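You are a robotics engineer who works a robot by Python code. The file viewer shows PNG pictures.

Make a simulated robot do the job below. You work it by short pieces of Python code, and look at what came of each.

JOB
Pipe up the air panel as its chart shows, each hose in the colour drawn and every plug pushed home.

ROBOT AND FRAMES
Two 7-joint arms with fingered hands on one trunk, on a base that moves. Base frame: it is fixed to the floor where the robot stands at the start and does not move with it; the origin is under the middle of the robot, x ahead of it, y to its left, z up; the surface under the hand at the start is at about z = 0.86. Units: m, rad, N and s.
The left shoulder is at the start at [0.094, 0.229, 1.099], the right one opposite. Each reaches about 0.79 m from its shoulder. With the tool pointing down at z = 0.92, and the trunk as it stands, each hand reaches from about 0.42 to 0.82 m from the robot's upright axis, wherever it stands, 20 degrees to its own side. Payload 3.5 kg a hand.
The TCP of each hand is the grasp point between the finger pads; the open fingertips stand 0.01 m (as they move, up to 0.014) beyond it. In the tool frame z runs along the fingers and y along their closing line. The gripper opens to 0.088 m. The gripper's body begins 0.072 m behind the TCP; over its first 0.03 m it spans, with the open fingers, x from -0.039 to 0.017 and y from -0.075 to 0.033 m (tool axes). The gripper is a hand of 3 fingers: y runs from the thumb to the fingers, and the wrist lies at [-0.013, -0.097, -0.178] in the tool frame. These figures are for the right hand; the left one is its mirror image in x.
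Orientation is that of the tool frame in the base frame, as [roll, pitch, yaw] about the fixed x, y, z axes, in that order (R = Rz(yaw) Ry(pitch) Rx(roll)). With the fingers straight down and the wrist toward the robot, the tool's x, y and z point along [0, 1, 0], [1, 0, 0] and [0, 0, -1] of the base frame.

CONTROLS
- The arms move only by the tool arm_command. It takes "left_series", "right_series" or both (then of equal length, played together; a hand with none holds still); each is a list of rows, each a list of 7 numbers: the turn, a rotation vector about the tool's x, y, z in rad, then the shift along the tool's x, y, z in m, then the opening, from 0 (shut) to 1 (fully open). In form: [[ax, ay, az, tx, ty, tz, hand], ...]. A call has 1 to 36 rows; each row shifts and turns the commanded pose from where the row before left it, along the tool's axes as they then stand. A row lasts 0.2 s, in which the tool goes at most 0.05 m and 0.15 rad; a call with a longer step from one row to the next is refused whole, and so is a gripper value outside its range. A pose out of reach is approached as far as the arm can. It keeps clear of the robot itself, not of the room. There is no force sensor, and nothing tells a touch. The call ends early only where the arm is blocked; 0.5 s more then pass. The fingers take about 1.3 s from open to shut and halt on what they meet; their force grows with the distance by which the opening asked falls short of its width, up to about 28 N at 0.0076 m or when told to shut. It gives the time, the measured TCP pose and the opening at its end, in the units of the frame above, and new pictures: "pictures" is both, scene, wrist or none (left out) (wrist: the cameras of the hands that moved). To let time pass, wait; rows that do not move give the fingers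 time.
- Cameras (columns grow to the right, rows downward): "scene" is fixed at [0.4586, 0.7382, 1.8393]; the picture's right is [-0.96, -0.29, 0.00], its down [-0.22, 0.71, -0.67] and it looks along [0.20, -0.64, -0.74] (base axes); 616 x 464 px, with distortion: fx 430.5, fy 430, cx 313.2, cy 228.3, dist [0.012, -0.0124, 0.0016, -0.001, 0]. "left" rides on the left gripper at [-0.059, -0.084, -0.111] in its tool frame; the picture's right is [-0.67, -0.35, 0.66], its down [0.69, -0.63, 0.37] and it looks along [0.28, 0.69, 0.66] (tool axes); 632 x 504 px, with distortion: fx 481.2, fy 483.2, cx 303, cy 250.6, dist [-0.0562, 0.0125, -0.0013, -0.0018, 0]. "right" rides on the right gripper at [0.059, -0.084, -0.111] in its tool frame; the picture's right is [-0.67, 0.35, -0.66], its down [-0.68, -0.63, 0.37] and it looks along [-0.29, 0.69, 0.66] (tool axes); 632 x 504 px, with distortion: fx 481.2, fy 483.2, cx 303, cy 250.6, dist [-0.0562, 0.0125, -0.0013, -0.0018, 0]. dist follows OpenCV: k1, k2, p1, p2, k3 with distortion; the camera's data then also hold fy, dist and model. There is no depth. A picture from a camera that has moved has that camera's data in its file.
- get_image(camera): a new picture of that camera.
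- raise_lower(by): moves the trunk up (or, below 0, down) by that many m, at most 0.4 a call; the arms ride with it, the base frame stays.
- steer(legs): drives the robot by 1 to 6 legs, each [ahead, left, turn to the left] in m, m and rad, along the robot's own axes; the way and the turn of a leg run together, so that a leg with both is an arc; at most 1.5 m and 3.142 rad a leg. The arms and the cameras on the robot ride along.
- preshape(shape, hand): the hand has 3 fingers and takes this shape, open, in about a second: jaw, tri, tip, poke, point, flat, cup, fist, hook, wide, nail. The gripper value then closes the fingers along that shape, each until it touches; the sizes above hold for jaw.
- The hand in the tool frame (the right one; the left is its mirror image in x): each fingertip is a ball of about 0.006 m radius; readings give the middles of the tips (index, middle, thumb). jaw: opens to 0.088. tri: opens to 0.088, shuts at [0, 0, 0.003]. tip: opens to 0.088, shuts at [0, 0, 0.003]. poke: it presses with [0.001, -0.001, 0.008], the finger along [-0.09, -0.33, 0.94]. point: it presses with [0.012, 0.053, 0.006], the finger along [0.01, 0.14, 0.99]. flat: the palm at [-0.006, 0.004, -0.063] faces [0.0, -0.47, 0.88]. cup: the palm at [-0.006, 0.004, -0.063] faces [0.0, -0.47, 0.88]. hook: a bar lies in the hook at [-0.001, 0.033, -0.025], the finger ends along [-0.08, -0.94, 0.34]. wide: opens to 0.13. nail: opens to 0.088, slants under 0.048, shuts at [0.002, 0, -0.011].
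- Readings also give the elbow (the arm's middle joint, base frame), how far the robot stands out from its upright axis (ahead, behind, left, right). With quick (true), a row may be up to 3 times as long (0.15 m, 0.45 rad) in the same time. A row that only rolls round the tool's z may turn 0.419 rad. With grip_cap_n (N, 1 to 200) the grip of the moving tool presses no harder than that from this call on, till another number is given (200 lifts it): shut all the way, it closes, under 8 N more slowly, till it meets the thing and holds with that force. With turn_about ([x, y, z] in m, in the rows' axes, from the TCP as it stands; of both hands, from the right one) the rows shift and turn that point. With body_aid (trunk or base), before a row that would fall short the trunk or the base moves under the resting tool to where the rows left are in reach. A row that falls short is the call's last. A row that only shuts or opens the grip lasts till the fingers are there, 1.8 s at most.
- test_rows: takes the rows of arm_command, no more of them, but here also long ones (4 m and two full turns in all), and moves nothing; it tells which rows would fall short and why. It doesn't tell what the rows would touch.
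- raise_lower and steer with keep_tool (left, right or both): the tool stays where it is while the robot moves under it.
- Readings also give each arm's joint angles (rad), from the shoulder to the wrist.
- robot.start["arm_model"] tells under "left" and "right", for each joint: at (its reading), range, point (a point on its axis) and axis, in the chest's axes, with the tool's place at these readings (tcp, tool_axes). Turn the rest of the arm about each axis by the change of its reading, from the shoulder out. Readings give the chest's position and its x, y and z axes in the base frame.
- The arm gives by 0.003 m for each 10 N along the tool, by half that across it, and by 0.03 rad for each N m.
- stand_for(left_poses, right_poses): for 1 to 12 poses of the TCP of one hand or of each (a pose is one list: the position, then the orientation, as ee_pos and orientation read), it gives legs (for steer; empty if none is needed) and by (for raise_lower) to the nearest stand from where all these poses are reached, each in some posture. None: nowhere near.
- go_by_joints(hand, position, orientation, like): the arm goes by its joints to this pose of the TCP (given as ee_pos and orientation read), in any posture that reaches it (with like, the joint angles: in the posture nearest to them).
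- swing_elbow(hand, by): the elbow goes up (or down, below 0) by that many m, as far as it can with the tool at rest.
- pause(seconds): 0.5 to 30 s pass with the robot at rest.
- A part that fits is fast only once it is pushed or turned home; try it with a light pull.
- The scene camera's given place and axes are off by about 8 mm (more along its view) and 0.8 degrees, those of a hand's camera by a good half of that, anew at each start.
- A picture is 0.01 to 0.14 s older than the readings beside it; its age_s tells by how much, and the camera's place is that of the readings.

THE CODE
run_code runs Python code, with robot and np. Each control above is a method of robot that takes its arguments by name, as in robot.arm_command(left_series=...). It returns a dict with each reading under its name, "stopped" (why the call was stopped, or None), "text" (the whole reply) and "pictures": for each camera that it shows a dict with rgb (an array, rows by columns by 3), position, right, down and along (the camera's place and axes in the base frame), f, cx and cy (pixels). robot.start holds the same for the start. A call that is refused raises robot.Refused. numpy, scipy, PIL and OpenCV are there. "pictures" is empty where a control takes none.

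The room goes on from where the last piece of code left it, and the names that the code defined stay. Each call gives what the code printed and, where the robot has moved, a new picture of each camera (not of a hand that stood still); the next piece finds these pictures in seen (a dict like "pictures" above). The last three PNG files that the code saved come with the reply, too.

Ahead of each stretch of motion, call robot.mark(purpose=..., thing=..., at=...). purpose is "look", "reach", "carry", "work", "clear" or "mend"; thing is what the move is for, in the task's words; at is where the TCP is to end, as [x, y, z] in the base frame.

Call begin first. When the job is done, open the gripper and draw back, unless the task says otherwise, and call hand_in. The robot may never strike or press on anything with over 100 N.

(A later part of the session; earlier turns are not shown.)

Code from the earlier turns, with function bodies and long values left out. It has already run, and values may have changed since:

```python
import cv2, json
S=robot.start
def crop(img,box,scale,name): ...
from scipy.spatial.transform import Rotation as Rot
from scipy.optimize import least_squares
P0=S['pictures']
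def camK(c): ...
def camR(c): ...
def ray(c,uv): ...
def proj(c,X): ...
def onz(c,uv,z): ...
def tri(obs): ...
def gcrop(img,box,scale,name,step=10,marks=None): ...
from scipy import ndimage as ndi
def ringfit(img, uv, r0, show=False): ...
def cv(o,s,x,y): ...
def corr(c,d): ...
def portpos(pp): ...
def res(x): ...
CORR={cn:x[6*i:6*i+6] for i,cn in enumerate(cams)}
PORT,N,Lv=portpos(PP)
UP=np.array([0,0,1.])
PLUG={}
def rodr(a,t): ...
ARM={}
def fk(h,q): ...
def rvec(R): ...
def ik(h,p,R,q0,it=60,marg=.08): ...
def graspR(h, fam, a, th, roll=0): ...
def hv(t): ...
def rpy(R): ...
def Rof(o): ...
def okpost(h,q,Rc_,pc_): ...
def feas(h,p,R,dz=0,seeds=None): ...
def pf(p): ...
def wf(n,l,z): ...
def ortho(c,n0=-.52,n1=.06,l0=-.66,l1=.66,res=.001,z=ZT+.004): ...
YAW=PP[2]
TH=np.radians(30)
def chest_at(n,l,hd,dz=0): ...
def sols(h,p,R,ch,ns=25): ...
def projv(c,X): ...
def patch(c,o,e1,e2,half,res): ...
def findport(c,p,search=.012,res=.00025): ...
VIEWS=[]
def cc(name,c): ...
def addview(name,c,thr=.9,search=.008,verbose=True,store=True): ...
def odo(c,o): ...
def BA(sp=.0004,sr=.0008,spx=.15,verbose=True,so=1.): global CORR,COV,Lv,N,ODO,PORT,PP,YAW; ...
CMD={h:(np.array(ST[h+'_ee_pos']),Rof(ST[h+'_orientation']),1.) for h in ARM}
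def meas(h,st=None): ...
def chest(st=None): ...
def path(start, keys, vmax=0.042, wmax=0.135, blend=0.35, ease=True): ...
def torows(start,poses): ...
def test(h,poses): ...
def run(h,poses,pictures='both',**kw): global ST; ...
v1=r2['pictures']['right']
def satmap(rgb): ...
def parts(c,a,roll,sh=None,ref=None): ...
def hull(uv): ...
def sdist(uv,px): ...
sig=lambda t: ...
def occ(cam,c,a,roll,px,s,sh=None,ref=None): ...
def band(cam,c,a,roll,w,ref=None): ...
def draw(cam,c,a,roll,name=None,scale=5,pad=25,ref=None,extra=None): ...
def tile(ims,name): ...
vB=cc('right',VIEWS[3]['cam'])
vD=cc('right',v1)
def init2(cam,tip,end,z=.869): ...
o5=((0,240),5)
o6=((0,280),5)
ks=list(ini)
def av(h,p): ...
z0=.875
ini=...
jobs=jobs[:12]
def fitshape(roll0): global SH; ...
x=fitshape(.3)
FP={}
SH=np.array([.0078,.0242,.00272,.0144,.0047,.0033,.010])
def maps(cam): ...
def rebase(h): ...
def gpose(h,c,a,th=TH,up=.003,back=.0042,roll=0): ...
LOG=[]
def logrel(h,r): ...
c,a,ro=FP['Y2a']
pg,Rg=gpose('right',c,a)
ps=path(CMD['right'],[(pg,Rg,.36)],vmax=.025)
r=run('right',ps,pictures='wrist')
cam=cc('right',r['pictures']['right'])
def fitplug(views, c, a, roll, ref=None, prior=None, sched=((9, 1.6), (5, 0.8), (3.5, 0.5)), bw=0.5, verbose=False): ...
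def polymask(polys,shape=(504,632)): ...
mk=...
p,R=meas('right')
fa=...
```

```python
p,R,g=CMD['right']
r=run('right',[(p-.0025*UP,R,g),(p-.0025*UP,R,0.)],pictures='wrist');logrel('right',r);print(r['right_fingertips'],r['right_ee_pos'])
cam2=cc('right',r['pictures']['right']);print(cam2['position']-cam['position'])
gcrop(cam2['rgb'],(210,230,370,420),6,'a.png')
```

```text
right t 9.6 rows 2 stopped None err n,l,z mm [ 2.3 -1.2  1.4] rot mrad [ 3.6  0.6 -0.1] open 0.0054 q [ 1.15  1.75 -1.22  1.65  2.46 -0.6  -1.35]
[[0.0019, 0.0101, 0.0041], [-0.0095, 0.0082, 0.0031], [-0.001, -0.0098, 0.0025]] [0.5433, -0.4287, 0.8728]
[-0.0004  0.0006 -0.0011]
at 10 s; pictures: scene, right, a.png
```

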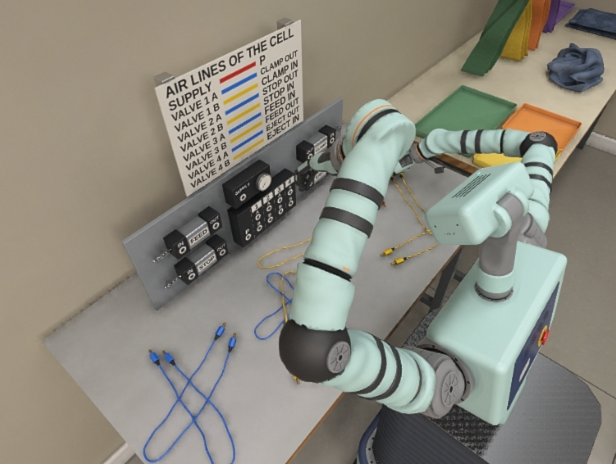

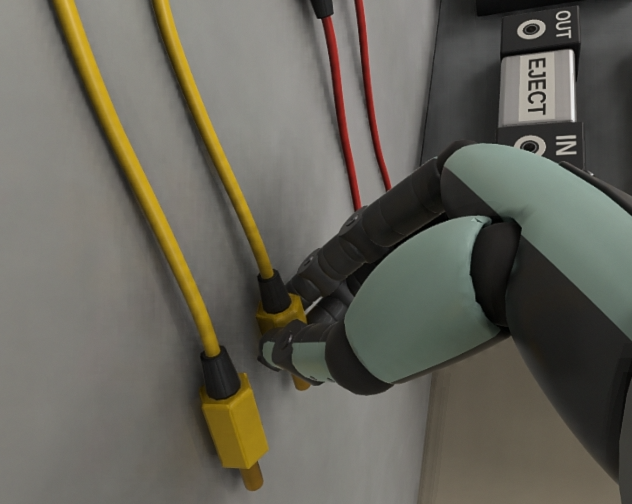

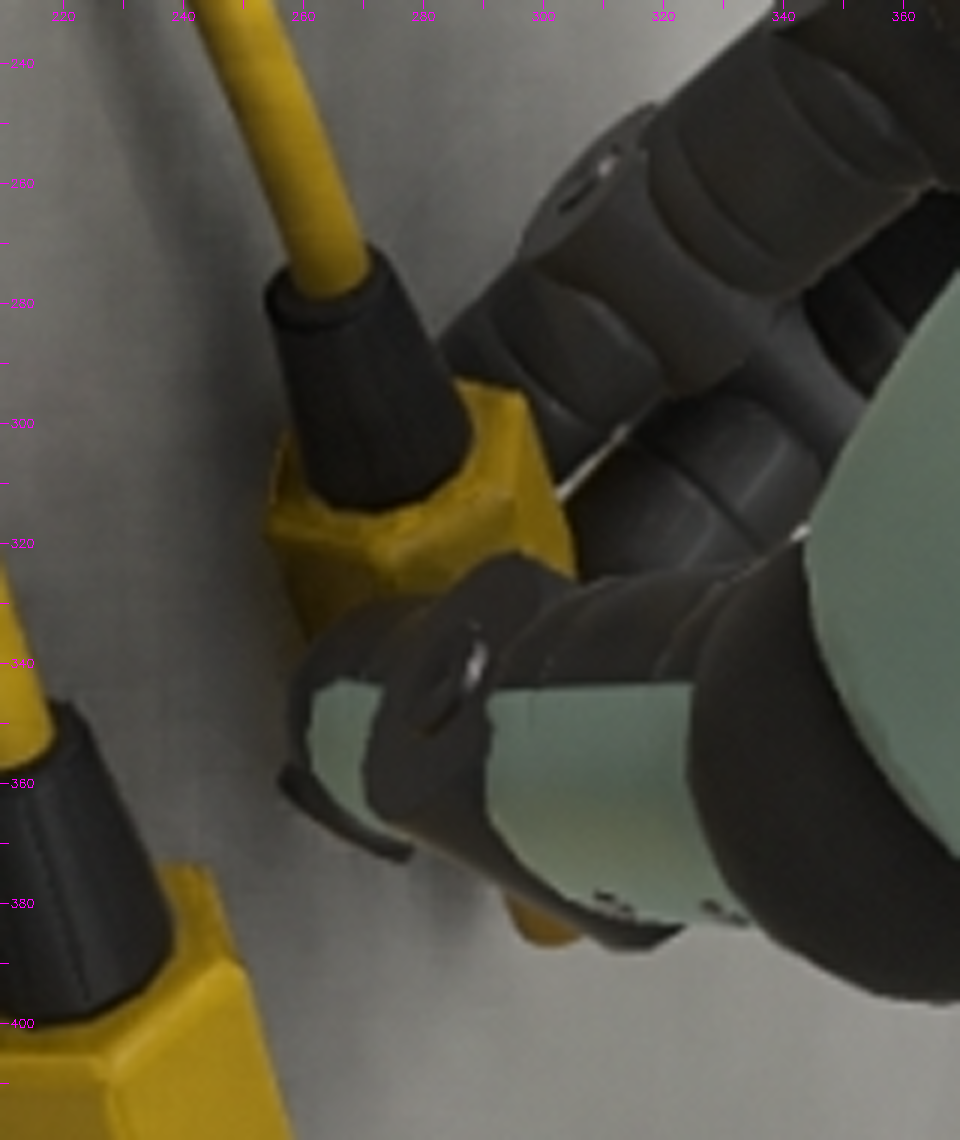

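```python
def relcam(h):
    L=[l for l in LOG if l[0]==h];return np.mean([l[1] for l in L],0),Rot.from_matrix([l[2] for l in L]).mean().as_matrix()
for st,pics in ((S,P0),):
    for h in ARM: p,R=meas(h,st);LOG.append((h,R.T@(pics[h]['position']-p),R.T@camR(pics[h])))
print(relcam('right'))
def tool(h,pic):
    t,Rr=relcam(h);R=camR(pic)@Rr.T;return pic['position']-R@t,R
pic2=r['pictures']['right'];p,R=tool('right',pic2)
THM={'right':polymask([[(256,345),(262,333),(270,327),(284,326),(292,320),(300,320),(307,324),(330,322),(345,315),(400,330),(400,420),(330,392),(312,390),(303,385),(293,379),(280,374),(266,371),(254,361)]])}
f=fitplug([(cam2,THM['right'],1)],*fa[:3],bw=.15,verbose=True,sched=((18,3),(9,1.6),(5,.8),(3.5,.5)));print(R.T@(f[0]-p),R.T@f[1],np.degrees(f[2]))
draw(cam2,*f[:3],'a.png',pad=30,scale=6)
Ri=graspR('right','A',N,TH);pi_=PORT['4B']-N*(.0163+.0144+.03)+.003*UP
st=CMD['right']
ps=path(st,[(st[0]+.08*UP,st[1],0),(pi_-.04*N+.04*UP,Ri,0),(pi_,Ri,0)],blend=.5);print(len(ps))
t=test('right',ps+path(ps[-1],[(pi_+.047*N,Ri,0)]));print(t['text'])
```

```text
(array([ 0.0589, -0.0852, -0.1108]), array([[-0.6709, -0.6852, -0.2836],
       [ 0.3493, -0.6294,  0.6941],
       [-0.6541,  0.3666,  0.6616]]))
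cost 18.0 n 4552 sd [0.9582 0.1609 0.5214 0.4945 0.59   2.8749]
[-0.0003 -0.0053  0.0022] [-0.8701 -0.0396  0.4913] 47.68020479729109
13
every row is in reach
right fingertips at the last pose, as now bent (base frame): [[0.796, -0.135, 0.919], [0.807, -0.141, 0.928], [0.791, -0.154, 0.923]]
at 10 s; pictures: scene, a.png
```

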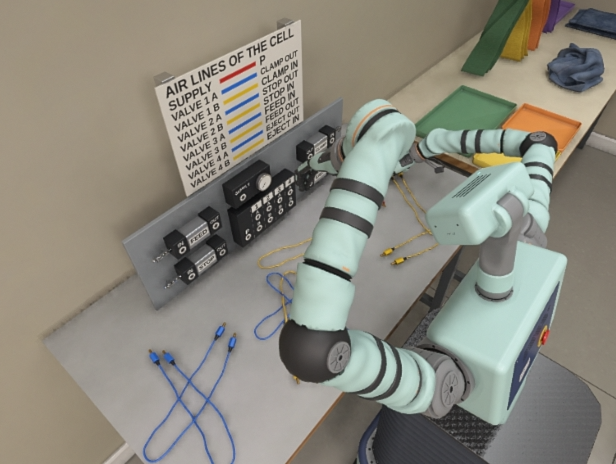

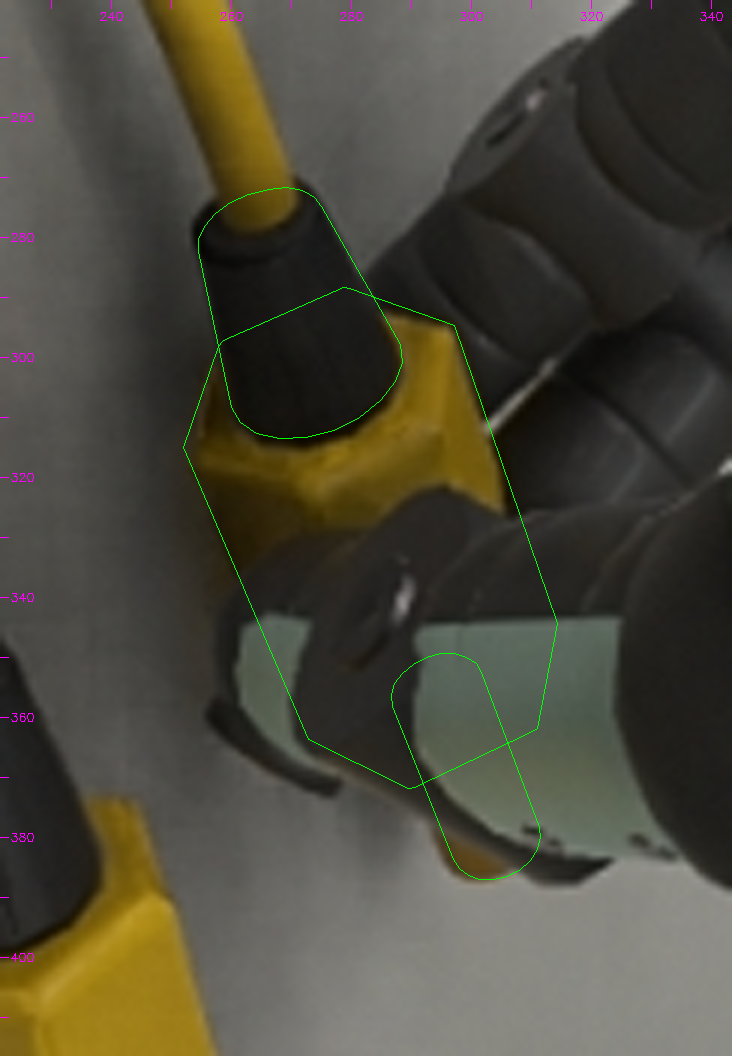

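```python
robot.mark(purpose='carry',thing='yellow plug to VALVE 4 B',at=list(pi_))
r=run('right',ps,pictures='wrist');logrel('right',r);print(r['right_fingertips'])
def look(*names):
    out={}
    for n_ in names: out[n_]=robot.get_image(camera=n_)['pictures'][n_]
    return out
V=look('left','right');print(V['right']['position']-r['pictures']['right']['position'])
addview('right',V['right']);addview('left',V['left'],store=False)
gcrop(V['right']['rgb'],(210,230,370,420),6,'a.png')
gcrop(V['left']['rgb'],(500,20,632,160),7,'b.png')
```

```text
right t 13.5 rows 13 stopped None err n,l,z mm [ 3.1 -0.9 -2.3] rot mrad [ 3.2 -2.4 -4.2] open 0.0001 q [ 1.6   1.01 -1.23  1.56  1.91 -0.88 -0.65]
[[0.0041, -0.0038, 0.0012], [-0.0115, 0.0015, 0.0022], [-0.0026, 0.0075, -0.002]]
[0. 0. 0.]
right ports l,z offsets mm: 4A(-2.1,1.0;0.93) 4B(-2.1,1.8;0.94) FO(-6.7,-0.1;0.97) SO(-7.0,1.5;0.97)
left ports l,z offsets mm: P(-1.1,-1.9;0.98) S(-0.6,-1.7;0.98) 1A(-1.1,-1.7;0.98) 1B(-1.2,-1.7;0.98) 2A(-1.2,-1.5;0.98) 2B(-1.3,-1.6;0.98) 3A(-1.4,-1.3;0.98) 3B(-1.4,-1.3;0.98) 4A(-1.4,-1.1;0.98) 4B(-1.5,-1.1;0.97) FO(-0.4,-2.2;0.98) FI(-0.1,-2.7;0.98) SO(-0.8,-2.4;0.98) SI(-0.5,-3.0;0.98)
at 13 s; pictures: scene, right, a.png, b.png
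```

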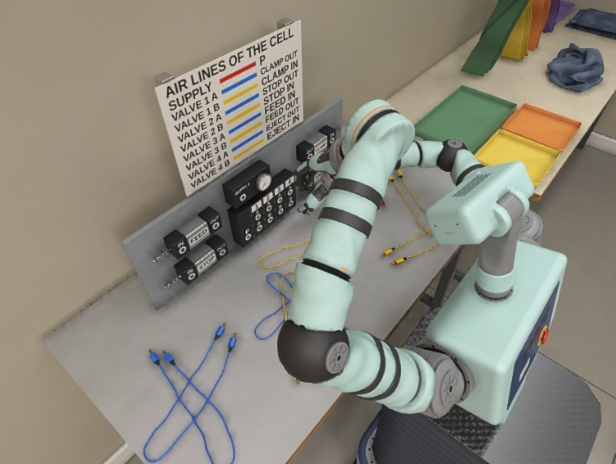

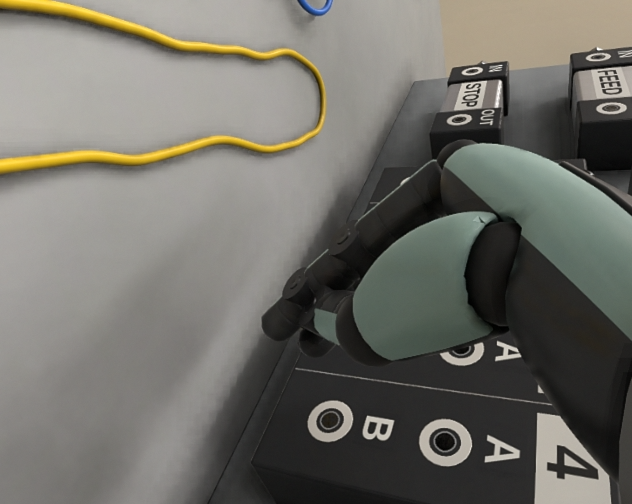

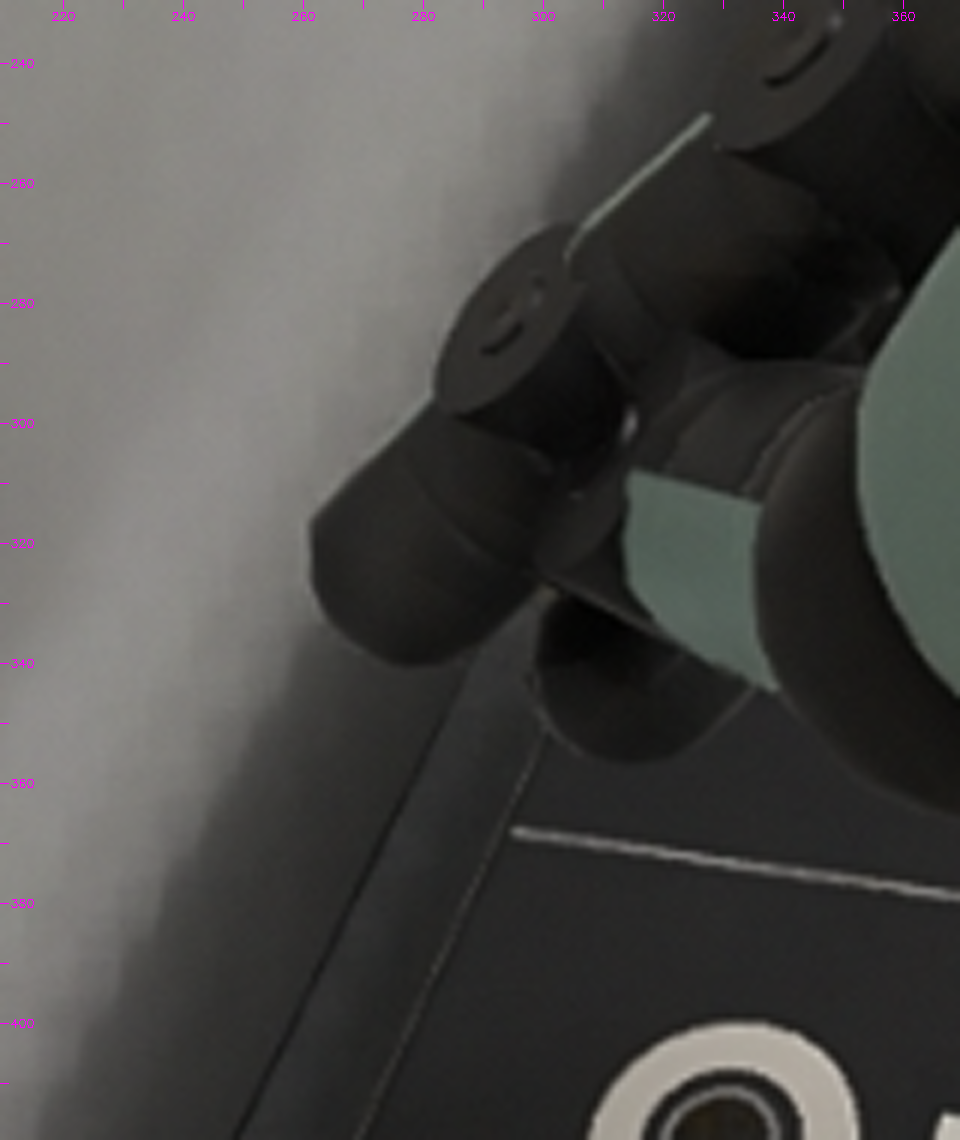

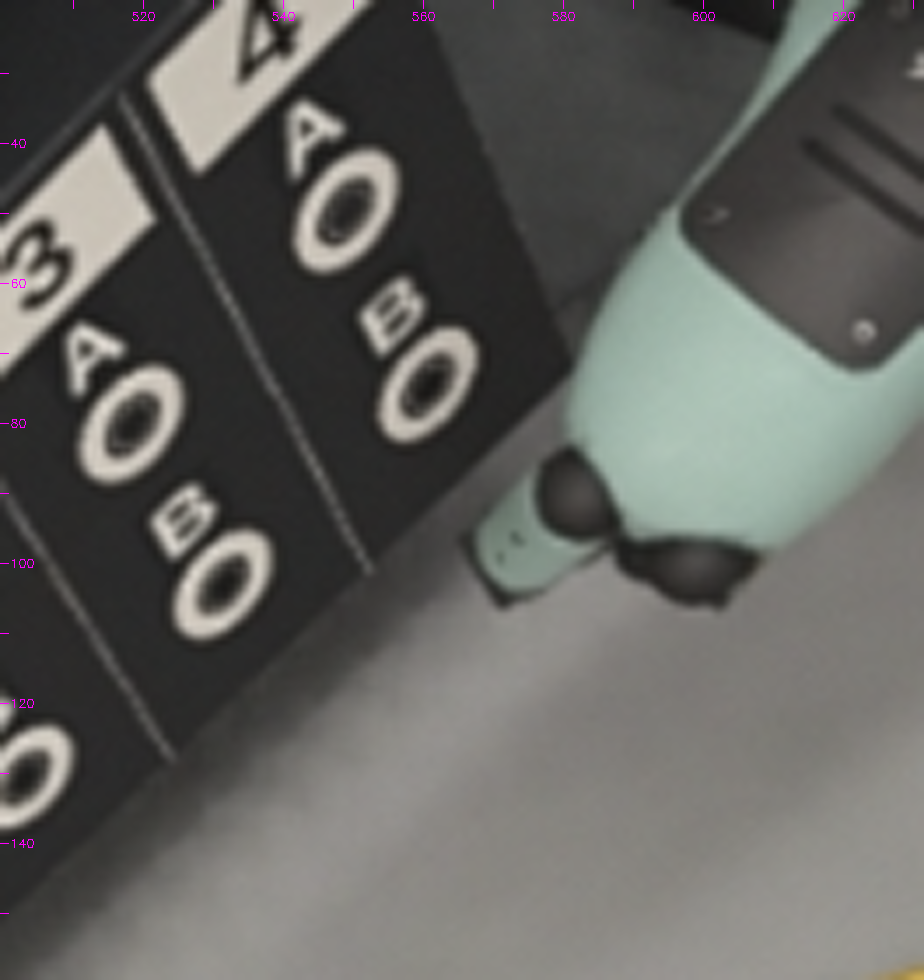

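```python
c,a,ro=FP['Y2a']
robot.mark(purpose='mend',thing='yellow plug that slipped from the fingers',at=list(c+[0,0,.06]))
r=robot.preshape(shape='tip',hand='right');ST=r;print(r['right_fingertips'],r['right_opening'])
CMD['right']=(CMD['right'][0],CMD['right'][1],1.)
pg,Rg=gpose('right',c,a)
st=CMD['right']
ps=path(st,[(st[0]-.04*N+.03*UP,st[1],.9),(pg+.06*UP,Rg,.36)],blend=.6)
r=run('right',ps,pictures='wrist');logrel('right',r);print(r['right_fingertips'])
```

```text
[[0.0011, 0.0447, 0.003], [-0.0072, -0.003, -0.0373], [-0.0014, -0.0409, 0.0032]] 0.0769
right t 17.8 rows 11 stopped None err n,l,z mm [ 2.4 -0.1  0. ] rot mrad [-0.4 -3.4 -5.2] open 0.0289 q [ 1.18  1.81 -1.09  1.66  2.44 -0.77 -1.18]
[[-0.0002, 0.0213, 0.0038], [-0.0072, -0.0022, -0.039], [0.0004, -0.022, 0.0032]]
at 18 s; pictures: scene, right
```

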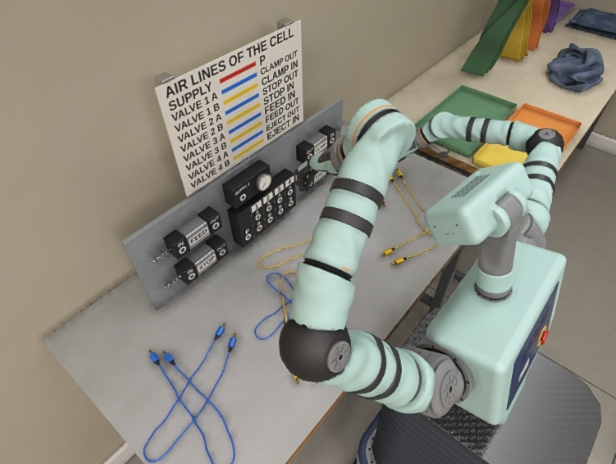

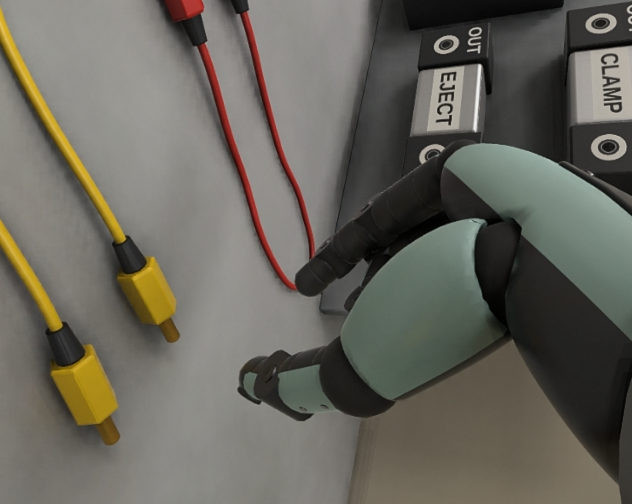

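```python
picE=r['pictures']['right'];addview('right',picE)
print('left cam change',V['left']['position']-VIEWS[1]['cam']['position'],rvec(camR(VIEWS[1]['cam']).T@camR(V['left'])))
addview('left',V['left'],verbose=False)
for l in LOG:
    if l[0]=='right': print(l[1]*1e3,rvec(relcam('right')[1].T@l[2])*1e3)
SP,SR=.0007,.0015
BA(SP,SR)
def refine(name,pic,verbose=True,thr=.9):
    ob=addview(name,pic,store=False,verbose=False,thr=thr);c=cc(name,pic)
    if not ob: 
        if verbose: print(name,'no ports')
        return c
    X=np.array([PORT[k] for k in ob]);U=np.array(list(ob.values()))
    s=least_squares(lambda d:np.r_[(projv(corr(c,d),X)-U).ravel()/.25,d[:3]/.0009,d[3:]/.002],np.zeros(6),x_scale=.001,loss='soft_l1',f_scale=2)
    if verbose: print(name,list(ob),'pose corr',np.round(s.x*1e3,1),'res',np.round(np.abs(s.fun[:-6]).max()*.25,2))
    return corr(c,s.x)
def feats(cam):
    f=cam['rgb'].astype('f');mx=f.max(2);mn=f.min(2);lum=f.mean(2)
    return ndi.gaussian_filter((mx-mn)/(.5*mx+45),.5),ndi.gaussian_filter(np.sqrt(mx/255.),.5)
def frame(a,roll,ref):
    s=np.cross(ref,a);s/=np.linalg.norm(s);u=np.cross(a,s);s2=s*np.cos(roll)+u*np.sin(roll);return np.array([a,s2,np.cross(a,s2)]).T
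def lparts(sh): return parts(np.zeros(3),np.array([1.,0,0]),0,sh,UP)
def edgepts(cam,F,c,Rp,mask,w):
    LP=lparts(SH);UV=[projv(cam,c+X@Rp.T) for X in LP];behind=(cam['position']-c)@Rp[:,0]<-SH[1]/2;out=[]
    hose=projv(cam,np.array([c-Rp[:,0]*t+.003*e for t in (SH[1]/2+SH[6]+.001,.04) for e in np.r_[np.eye(3),-np.eye(3)]]))
    H,W=cam['rgb'].shape[:2]
    for j in range(3):
        idx=cv2.convexHull(UV[j].astype('f'),returnPoints=False).ravel();cen=UV[j][idx].mean(0);I0=[];I1=[];T=[];Nn=[]
        for i0,i1 in zip(idx,np.roll(idx,-1)):
            e=UV[j][i1]-UV[j][i0];L=np.linalg.norm(e)
            if L<.3: continue
            n=np.array([e[1],-e[0]])/L
            if n@(UV[j][i0]-cen)<0: n=-n
            m=max(1,int(round(L/1.5)))
            for t in (np.arange(m)+.5)/m: I0.append(i0);I1.append(i1);T.append(t);Nn.append(n)
        if not T: continue
        I0,I1,T,Nn=map(np.array,(I0,I1,T,Nn));P=UV[j][I0]*(1-T[:,None])+UV[j][I1]*T[:,None]
        d=[sdist(u,P) for u in UV];ok=(P[:,0]>2)&(P[:,1]>2)&(P[:,0]<W-3)&(P[:,1]<H-3);kind=np.zeros(len(P),int)
        if j==0: ok&=(d[1]>1.5)&((d[2]>1.5) if behind else True)
        if j==1: ok&=(d[0]>2)
        if j==2:
            ins=d[0]<-1.5;ok&=((d[0]>2)|(ins&behind))&(sdist(hose,P)>1);kind=np.where(ins,1,2)
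        if mask is not None: ii=np.clip(np.round(P).astype(int),0,[W-1,H-1]);ok&=~mask[ii[:,1],ii[:,0]]
        ss=np.arange(-w-1,w+1.01,.25)
        for i in np.where(ok)[0]:
            n=Nn[i];tg=np.array([-n[1],n[0]]);Q=P[i]+ss[:,None,None]*n+np.array([-1,0,1])[None,:,None]*tg
            pr=ndi.map_coordinates(F[1 if kind[i]==2 else 0],[Q[...,1],Q[...,0]],order=1,mode='nearest').mean(1)
            g=(pr[8:]-pr[:-8])*(-1 if kind[i]==0 else 1)*(3 if kind[i]==2 else 1);s2=ss[4:-4]
            if mask is not None:
                q=np.clip(np.round(P[i]+s2[:,None]*n).astype(int),0,[W-1,H-1]);g=np.where(mask[q[:,1],q[:,0]],0,g)
            k=(g*np.exp(-.5*(s2/(1.2*w))**2)).argmax()
            if g[k]<.1 or k==0 or k==len(g)-1: continue
            lo,hi=max(k-4,0),min(k+5,len(g));ww=np.clip(g[lo:hi]-.6*g[k],0,None);so=(ww*s2[lo:hi]).sum()/ww.sum()
            out.append((j,I0[i],I1[i],T[i],n,P[i]+so*n,min(g[k]/.35,1)*(.7 if kind[i]==2 else 1)))
    return out
def eres(cam,E,c,Rp,sh=None):
    if not E['n']: return np.zeros(0)
    LP=lparts(SH if sh is None else sh);X=np.concatenate(LP);off=np.r_[0,np.cumsum([len(x) for x in LP])][E['j']]
    Xs=X[off+E['i0']]*(1-E['t'][:,None])+X[off+E['i1']]*E['t'][:,None]
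    return ((projv(cam,c+Xs@Rp.T)-E['q'])*E['nn']).sum(1)*E['w']
def pack(o): return dict(n=len(o),**{k:np.array([e[i] for e in o]) for i,k in enumerate(['j','i0','i1','t','nn','q','w'])})
def efit(views,c,Rp,prior=None,ws=(9,6,4,3,2.5,2),verbose=False):
    Fs=[feats(v[0]) for v in views]
    for w in ws:
        Es=[pack(edgepts(v[0],F,c,Rp,v[1],w)) for v,F in zip(views,Fs)];c0,R0=c,Rp
        un=lambda x:(c0+x[:3],R0@cv2.Rodrigues(x[3:])[0])
        fs=max(.5,w/5)
        def res(x):
            cc_,RR=un(x);r=[]
            for v,E in zip(views,Es):
                e=eres(v[0],E,cc_,RR);r.append(np.sign(e)*fs*np.sqrt(np.log1p((e/fs)**2))*v[2])
            r.append(x[:3]/.01);r.append(x[3:]/.3)
            if prior: r.append(np.atleast_1d(prior(cc_,RR[:,0])))
            return np.concatenate(r)
        so=least_squares(res,np.zeros(6),x_scale=[.001]*3+[.05]*3,max_nfev=15);c,Rp=un(so.x)
    if verbose: print('edges',[E['n'] for E in Es],'rms',[round(float(np.sqrt(np.mean(eres(v[0],E,c,Rp)**2))),2) if E['n'] else None for v,E in zip(views,Es)])
    return c,Rp,Es
def edraw(cam,c,Rp,E=None,scale=5,pad=25,extra=None):
    Ps=[projv(cam,c+X@Rp.T) for X in lparts(SH)];uv=np.concatenate(Ps)
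    x0,y0=np.maximum(uv.min(0)-pad,0).astype(int);x1,y1=(uv.max(0)+pad).astype(int)
    im=gcrop(cam['rgb'],(x0,y0,x1,y1),scale,None,marks=extra)
    for q in Ps: cv2.polylines(im,[((hull(q)-[x0,y0]+.5)*scale).astype(np.int32)],True,(0,255,0),1)
    if E and E['n']:
        for q in E['q']: cv2.circle(im,tuple(((q-[x0,y0]+.5)*scale).astype(int)),1,(255,0,255),-1)
    return im
cD=refine('right',v1);cE=refine('right',picE);cF=refine('right',pic2)
c,a,ro=FP['Y2b'];Rp=frame(a,ro,UP);ims=[]
for cm in (cD,cE,cF):
    f=efit([(cm,None,1)],c,Rp,verbose=True);print(pf(f[0]),f[1][:,0]);ims.append(edraw(cm,f[0],f[1],f[2][0],4,12))
f=efit([(cm,None,1) for cm in (cD,cE,cF)],c,Rp,verbose=True);print(pf(f[0]),f[1][:,0]);fb=f
tile(ims,'a.png')
```

```text
right ports l,z offsets mm: CO(-1.6,-1.5;0.97) CI(-1.2,-1.4;0.95) EO(-1.7,-1.2;0.98)
left cam change [-0.001   0.0003 -0.0014] [ 0.0004  0.0024 -0.0035]
[  59.0774  -85.615  -110.6308] [1.0536 0.4276 0.4107]
[  59.1835  -85.4732 -110.4616] [-0.6086 -0.4535  0.9112]
[  58.4172  -84.5654 -111.2655] [ 1.6553 -0.2488 -1.4523]
[  58.3895  -83.9183 -111.2502] [-0.3634  2.5801 -0.0698]
[  59.2685  -84.3449 -109.9361] [-1.7369 -2.3054  0.2002]
rms 0.4399466288632318 views 10
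[[ 3.0207  2.6103  2.1548  5.9462 -3.0576 -3.3635]
 [ 2.3165  4.9919  6.1798 -4.4051  7.4521  3.6888]
 [-0.4737  3.2462 -9.563  -4.3819 -1.0845  4.4816]]
sd [[1.5447 1.4448 2.4107 1.9528 1.7613 1.6966]
 [1.9166 0.976  2.1087 1.9297 1.1392 1.1991]]
[ 0.8408 -0.0645 -0.3945  0.9689  0.9229  0.045   1.0726  0.0851  1.0459  0.9408  0.1831  0.2872 -0.1831 -0.2871  0.0001  0.0004]
sd [1.3546 0.9687 2.0244 2.6402 2.6798] odo [-0.5851 -0.1862 -1.3181]
right ['CI', 'EO', 'EI'] pose corr [ 0.2  0.6  0.1 -1.1  0.2 -0.1] res 0.04
right ['CO', 'CI', 'EO'] pose corr [ 0.7  0.  -0.5  0.3  1.2  0.5] res 0.04
right ['EO'] pose corr [ 0.6 -0.2 -0.4  0.7  1.4  0.3] res 0.03
edges [224] rms [0.27]
[-0.1522 -0.4845  0.871 ] [ 0.4876 -0.873  -0.0106]
edges [219] rms [0.26]
[-0.1508 -0.483   0.8694] [ 0.5122 -0.8589  0.0011]
edges [256] rms [0.36]
[-0.1531 -0.4855  0.8699] [ 0.491  -0.8711 -0.0061]
edges [218, 94, 222] rms [0.59, 1.15, 0.71]
[-0.1486 -0.4848  0.8668] [ 0.4615 -0.8866  0.0308]
at 18 s; pictures: a.png
```

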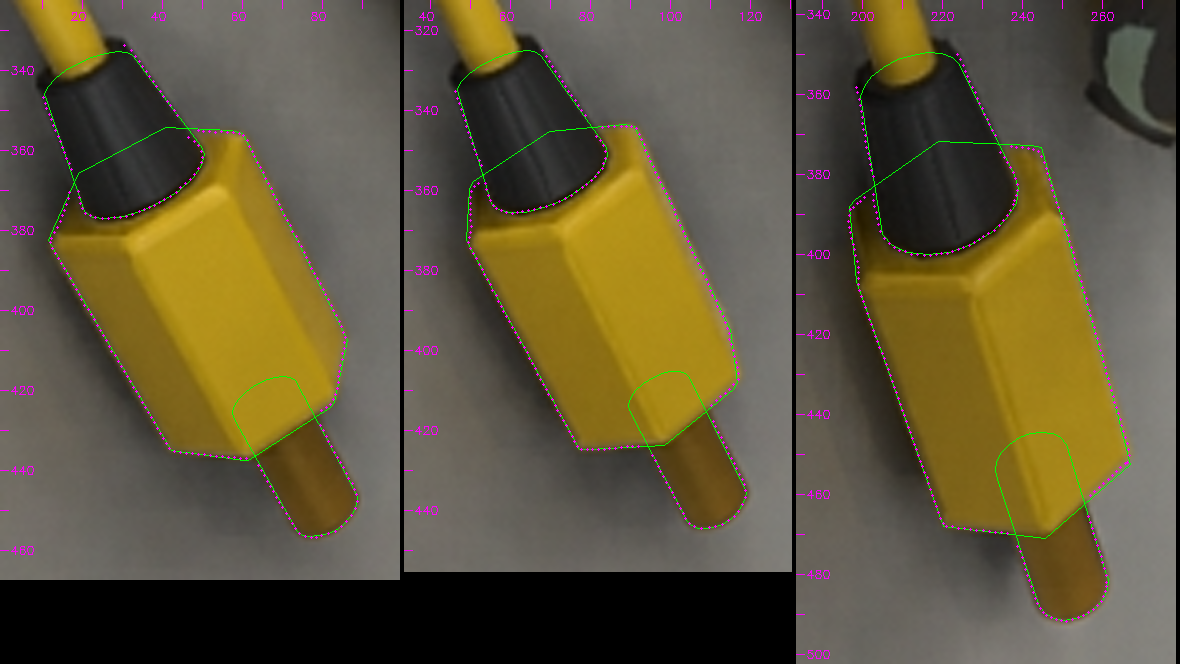

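```python
cG=refine('right',corr(cam,-CORR['right']*0) if False else pic2)
sets=[]
for cm,k in ((cD,'Y2a'),(cD,'Y2b'),(cE,'Y2a'),(cE,'Y2b'),(cF,'Y2b')):
    c,a,ro=FP[k];f=efit([(cm,None,1)],c,frame(a,ro,UP));sets.append([cm,f[0],f[1],f[2][0]])
for it in range(3):
    def res(x):
        sh=x[:7].copy();r=[[(sh[1]-.025)/.00001]]
        for i,(cm,c,Rp,E) in enumerate(sets):
            d=x[7+6*i:13+6*i];r.append(eres(cm,E,c+d[:3],Rp@cv2.Rodrigues(d[3:])[0],sh))
        return np.concatenate(r)
    so=least_squares(res,np.r_[SH,np.zeros(30)],x_scale='jac',loss='soft_l1',f_scale=.4);SH=so.x[:7].copy();print(SH*1e3,np.sqrt(np.mean(so.fun**2)))
    for i,s_ in enumerate(sets):
        d=so.x[7+6*i:13+6*i];f=efit([(s_[0],None,1)],s_[1]+d[:3],s_[2]@cv2.Rodrigues(d[3:])[0],ws=(2.5,2));s_[1:]=[f[0],f[1],f[2][0]]
for s_ in sets: print(pf(s_[1]),s_[2][:,0],np.degrees(np.arcsin(s_[2][2,1])))
tile([edraw(*s_,4,12) for s_ in sets[2:]],'a.png')
```

```text
right ['EO'] pose corr [ 0.6 -0.2 -0.4  0.7  1.4  0.3] res 0.03
[ 8.3748 25.      2.9314 15.0723  4.9538  3.5949 11.397 ] 0.21722596370929598
[ 8.4333 25.      2.9508 15.1095  4.9672  3.5478 12.1541] 0.22570421881340166
[ 8.4593 25.      2.9551 15.1277  4.9605  3.5495 12.3896] 0.22620300612285668
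[-0.1222 -0.4476  0.8596] [ 0.6489 -0.7602  0.0314] 29.330728918723167
[-0.1432 -0.4848  0.8601] [ 0.4696 -0.8824  0.0302] 21.089938802777066
[-0.1406 -0.446   0.8743] [ 0.7118 -0.6848 -0.1563] 8.094569413103432
[-0.1424 -0.4827  0.8602] [ 0.4971 -0.8672  0.0298] 9.35929652247025
[-0.144  -0.4852  0.8644] [ 0.4731 -0.8809  0.0124] 20.186471634425622
at 18 s; pictures: a.png
```

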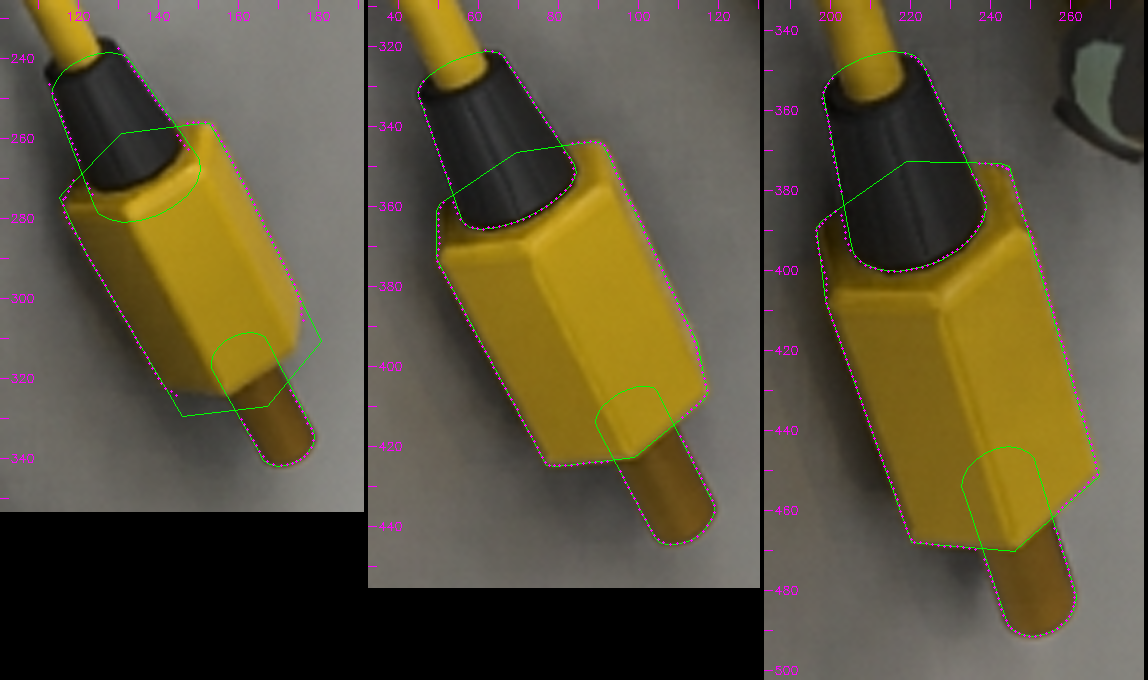

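```python
del sets[2]
for it in range(2):
    def res(x):
        sh=x[:7].copy();r=[[(sh[1]-.024)/.00001]]
        for i,(cm,c,Rp,E) in enumerate(sets):
            d=x[7+6*i:13+6*i];RR=Rp@cv2.Rodrigues(d[3:])[0];r+=[eres(cm,E,c+d[:3],RR,sh),[RR[2,0]/.005]]
        return np.concatenate(r)
    so=least_squares(res,np.r_[SH,np.zeros(24)],x_scale='jac',loss='soft_l1',f_scale=.4);SH=so.x[:7].copy();print(SH*1e3,np.sqrt(np.mean(so.fun**2)))
    for i,s_ in enumerate(sets):
        d=so.x[7+6*i:13+6*i];f=efit([(s_[0],None,1)],s_[1]+d[:3],s_[2]@cv2.Rodrigues(d[3:])[0],ws=(2.5,2));s_[1:]=[f[0],f[1],f[2][0]]
for s_ in sets: print(pf(s_[1]),s_[2][:,0],np.degrees(np.arcsin(s_[2][2,1])))
ZP=.8680
def tablefit(cam,c,hd,mask=None,zs=.0007,verbose=True,coarse=(22,12,6)):
    c=np.array([c[0],c[1],ZP]);pr=lambda cc_,a:[(cc_[2]-ZP)/zs*3,a[2]/.02*3]
    if coarse:
        f=fitplug([(cam,mask,1)],c,hv(hd),.4,prior=lambda cc_,a:np.array(pr(cc_,a))*3,sched=[(w,w/5) for w in coarse],bw=.3);c,a=f[0],f[1]
    else: a=hv(hd)
    best=None
    for ro in (0,.35,.7):
        f=efit([(cam,mask,1)],c,frame(a,ro,UP),prior=pr,ws=(4,3,2));e=eres(cam,f[2][0],f[0],f[1]);sc_=np.sum(np.exp(-(e/.5)**2)*f[2][0]['w']) if len(e) else 0
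        if best is None or sc_>best[0]: best=(sc_,f,e)
    f=best[1];a=f[1][:,0]
    if verbose: print('plug n,l,z',pf(f[0]),'heading',round((np.degrees(np.arctan2(a[1],a[0])-YAW)+180)%360-180,1),'pitch',round(np.degrees(np.arcsin(a[2])),1),'edges',len(best[2]),'rms',round(float(np.sqrt(np.mean(best[2]**2))),2))
    return f[0],f[1],f[2][0]
f=tablefit(cE,sets[0][1],PLUG['Y2a'][1]);tile([edraw(cE,*f)],'a.png');cur=f
def toolc(h,cam):
    # tool pose that belongs to a corrected camera
    t,Rr=relcam(h);d=CORR[h];Rn=camR(cam)@cv2.Rodrigues(d[3:])[0].T;pn=cam['position']-Rn@d[:3];R=Rn@Rr.T;return pn-R@t,R
print(toolc('right',cE)[0]-meas('right')[0],toolc('right',cE)[0]-CMD['right'][0])
```

```text
[ 7.9554 23.9999  2.812  14.6273  4.6403  3.3826 11.6509] 0.21165999926508708
[ 7.9486 23.9999  2.811  14.6419  4.6312  3.3838 11.6323] 0.20843264051241292
[-0.1307 -0.4496  0.8684] [ 0.6606 -0.7507  0.0073] 29.472017399709987
[-0.1503 -0.4846  0.8688] [ 0.4814 -0.8765  0.0038] 21.474910130433365
[-0.1497 -0.483   0.8681] [ 0.5085 -0.8611  0.0072] 10.035406959413034
[-0.1514 -0.4854  0.8689] [ 0.4863 -0.8738 -0.0015] 20.60003397026965
plug n,l,z [-0.136  -0.4431  0.8681] heading -28.5 pitch 0.3 edges 196 rms 0.17
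[ 0.0001  0.     -0.0002] [ 0.0024 -0.001  -0.0001]
at 18 s; pictures: a.png
```

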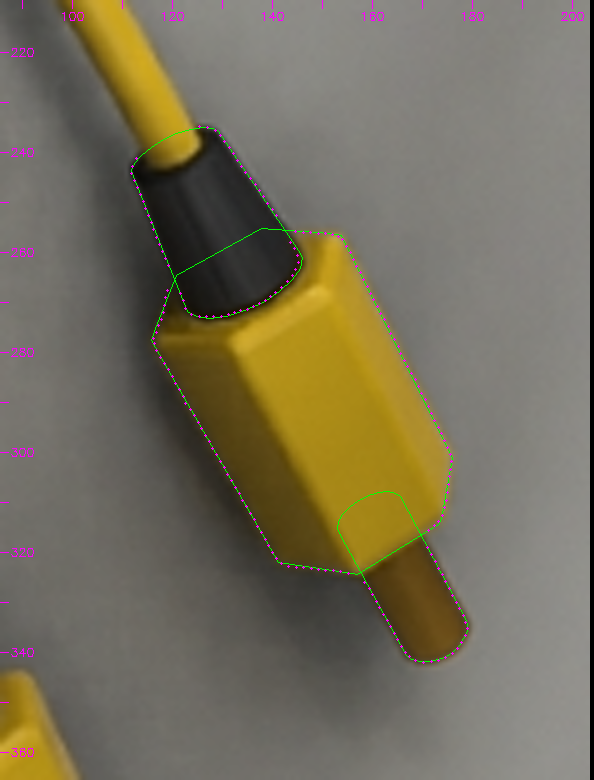

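```python
ZP=.8684;ZT=.8604
def gpose(h,c,a,th=TH,low=.0015,back=.003,fam='A',roll=0):
    a=np.array([a[0],a[1],0]);a/=np.linalg.norm(a);R=graspR(h,fam,a,th,roll)
    return np.array([c[0],c[1],ZP-low])-back*a-R@[0,0,.0035],R
def setcur(h,cam):
    p,R=toolc(h,cam);CMD[h]=(p,R,CMD[h][2])
setcur('right',cE)
pg,Rg=gpose('right',cur[0],cur[1][:,0]);print(pg)
robot.mark(purpose='mend',thing='yellow plug, gripped anew',at=list(pg))
r=run('right',path(CMD['right'],[(pg,Rg,.36)],vmax=.025),pictures='wrist');logrel('right',r);print(r['right_fingertips'],r['right_ee_pos'])
cm=refine('right',r['pictures']['right']);p,R=toolc('right',cm);print(p-pg)
mk=polymask([[(234,360),(262,350),(280,344),(300,348),(325,340),(345,325),(400,420),(300,425),(245,405)]])
f=efit([(cm,mk,1)],cur[0],cur[1],verbose=True);print(pf(f[0]),'plug in tool',R.T@(f[0]-p),'height over tips',f[0][2]-(p+R@[0,0,.0035])[2])
tile([edraw(cm,f[0],f[1],f[2][0],5,50)],'a.png')
```

```text
[ 0.5419 -0.4176  0.8699]
right t 19.0 rows 4 stopped None err n,l,z mm [ 0.6  1.8 -0.9] rot mrad [ 0.8  1.6 -1.3] open 0.0289 q [ 1.15  1.76 -1.23  1.72  2.3  -0.52 -1.18]
[[-0.0002, 0.0213, 0.0038], [-0.0072, -0.0022, -0.039], [-0.001, -0.0218, 0.003]] [0.5432, -0.4162, 0.869]
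right ['EO'] pose corr [ 0.2  0.3  0.  -0.4  0.3  0.4] res 0.01
[0.0004 0.0005 0.0002]
edges [132] rms [0.18]
[-0.1376 -0.4437  0.8684] plug in tool [-0.0025 -0.0019  0.0034] height over tips 0.0013314850754877483
at 19 s; pictures: scene, right, a.png
```

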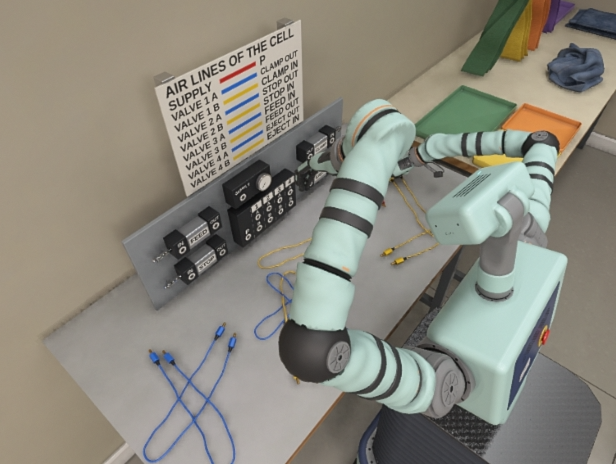

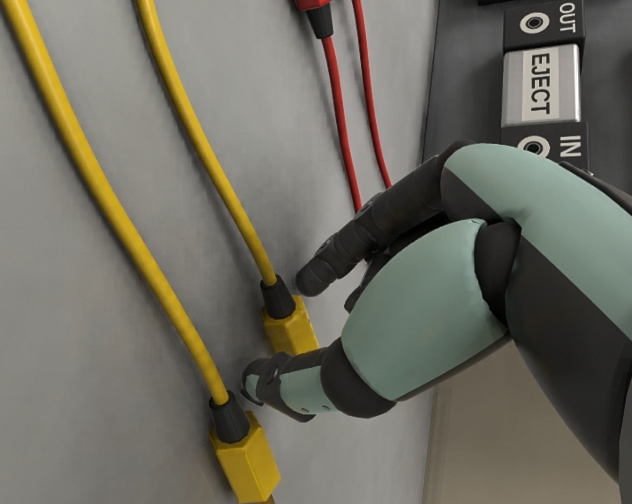

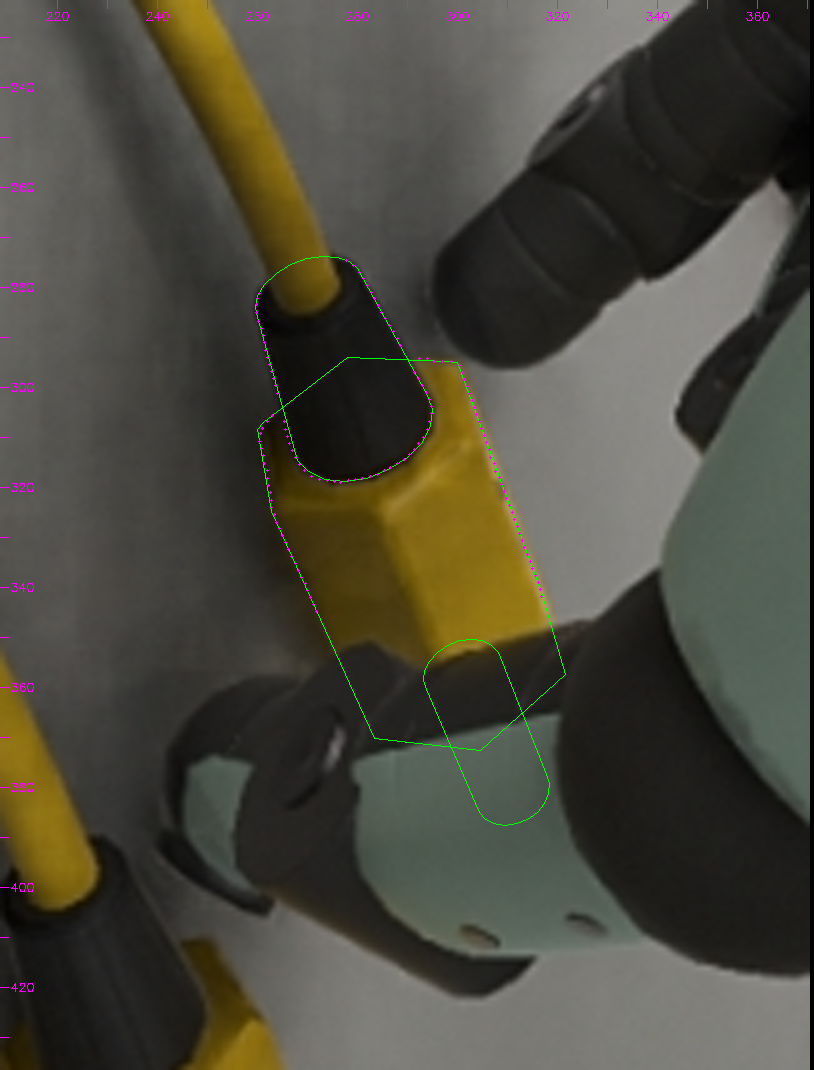

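```python
p,R,g=CMD['right']
r=run('right',[(p,R,0.)],pictures='wrist',grip_cap_n=14);print(r['right_fingertips']);g1=r['pictures']['right']
r=run('right',[(p+z*UP,R,0.) for z in (.006,.016,.03)],pictures='wrist');print(r['right_fingertips']);g2=r['pictures']['right'];logrel('right',r)
tile([gcrop(g['rgb'],(230,250,350,420),5,None) for g in (g1,g2)],'a.png')
```

```text
right t 19.7 rows 1 stopped None err n,l,z mm [0.1 0.8 0.1] rot mrad [-0.8  1.6 -0.4] open 0.0172 q [ 1.15  1.76 -1.22  1.72  2.3  -0.52 -1.18]
[[0.0008, 0.0155, 0.0039], [-0.0072, -0.0022, -0.039], [0.0, -0.0149, 0.0021]]
right t 20.9 rows 3 stopped None err n,l,z mm [ 0.2 -0.  -1.1] rot mrad [ 0.8  3.6 -1.3] open 0.0078 q [ 1.19  1.79 -1.19  1.73  2.3  -0.6  -1.11]
[[0.0017, 0.0088, 0.0038], [-0.0072, -0.003, -0.0455], [-0.0003, -0.0132, 0.0022]]
at 21 s; pictures: scene, right, a.png
```

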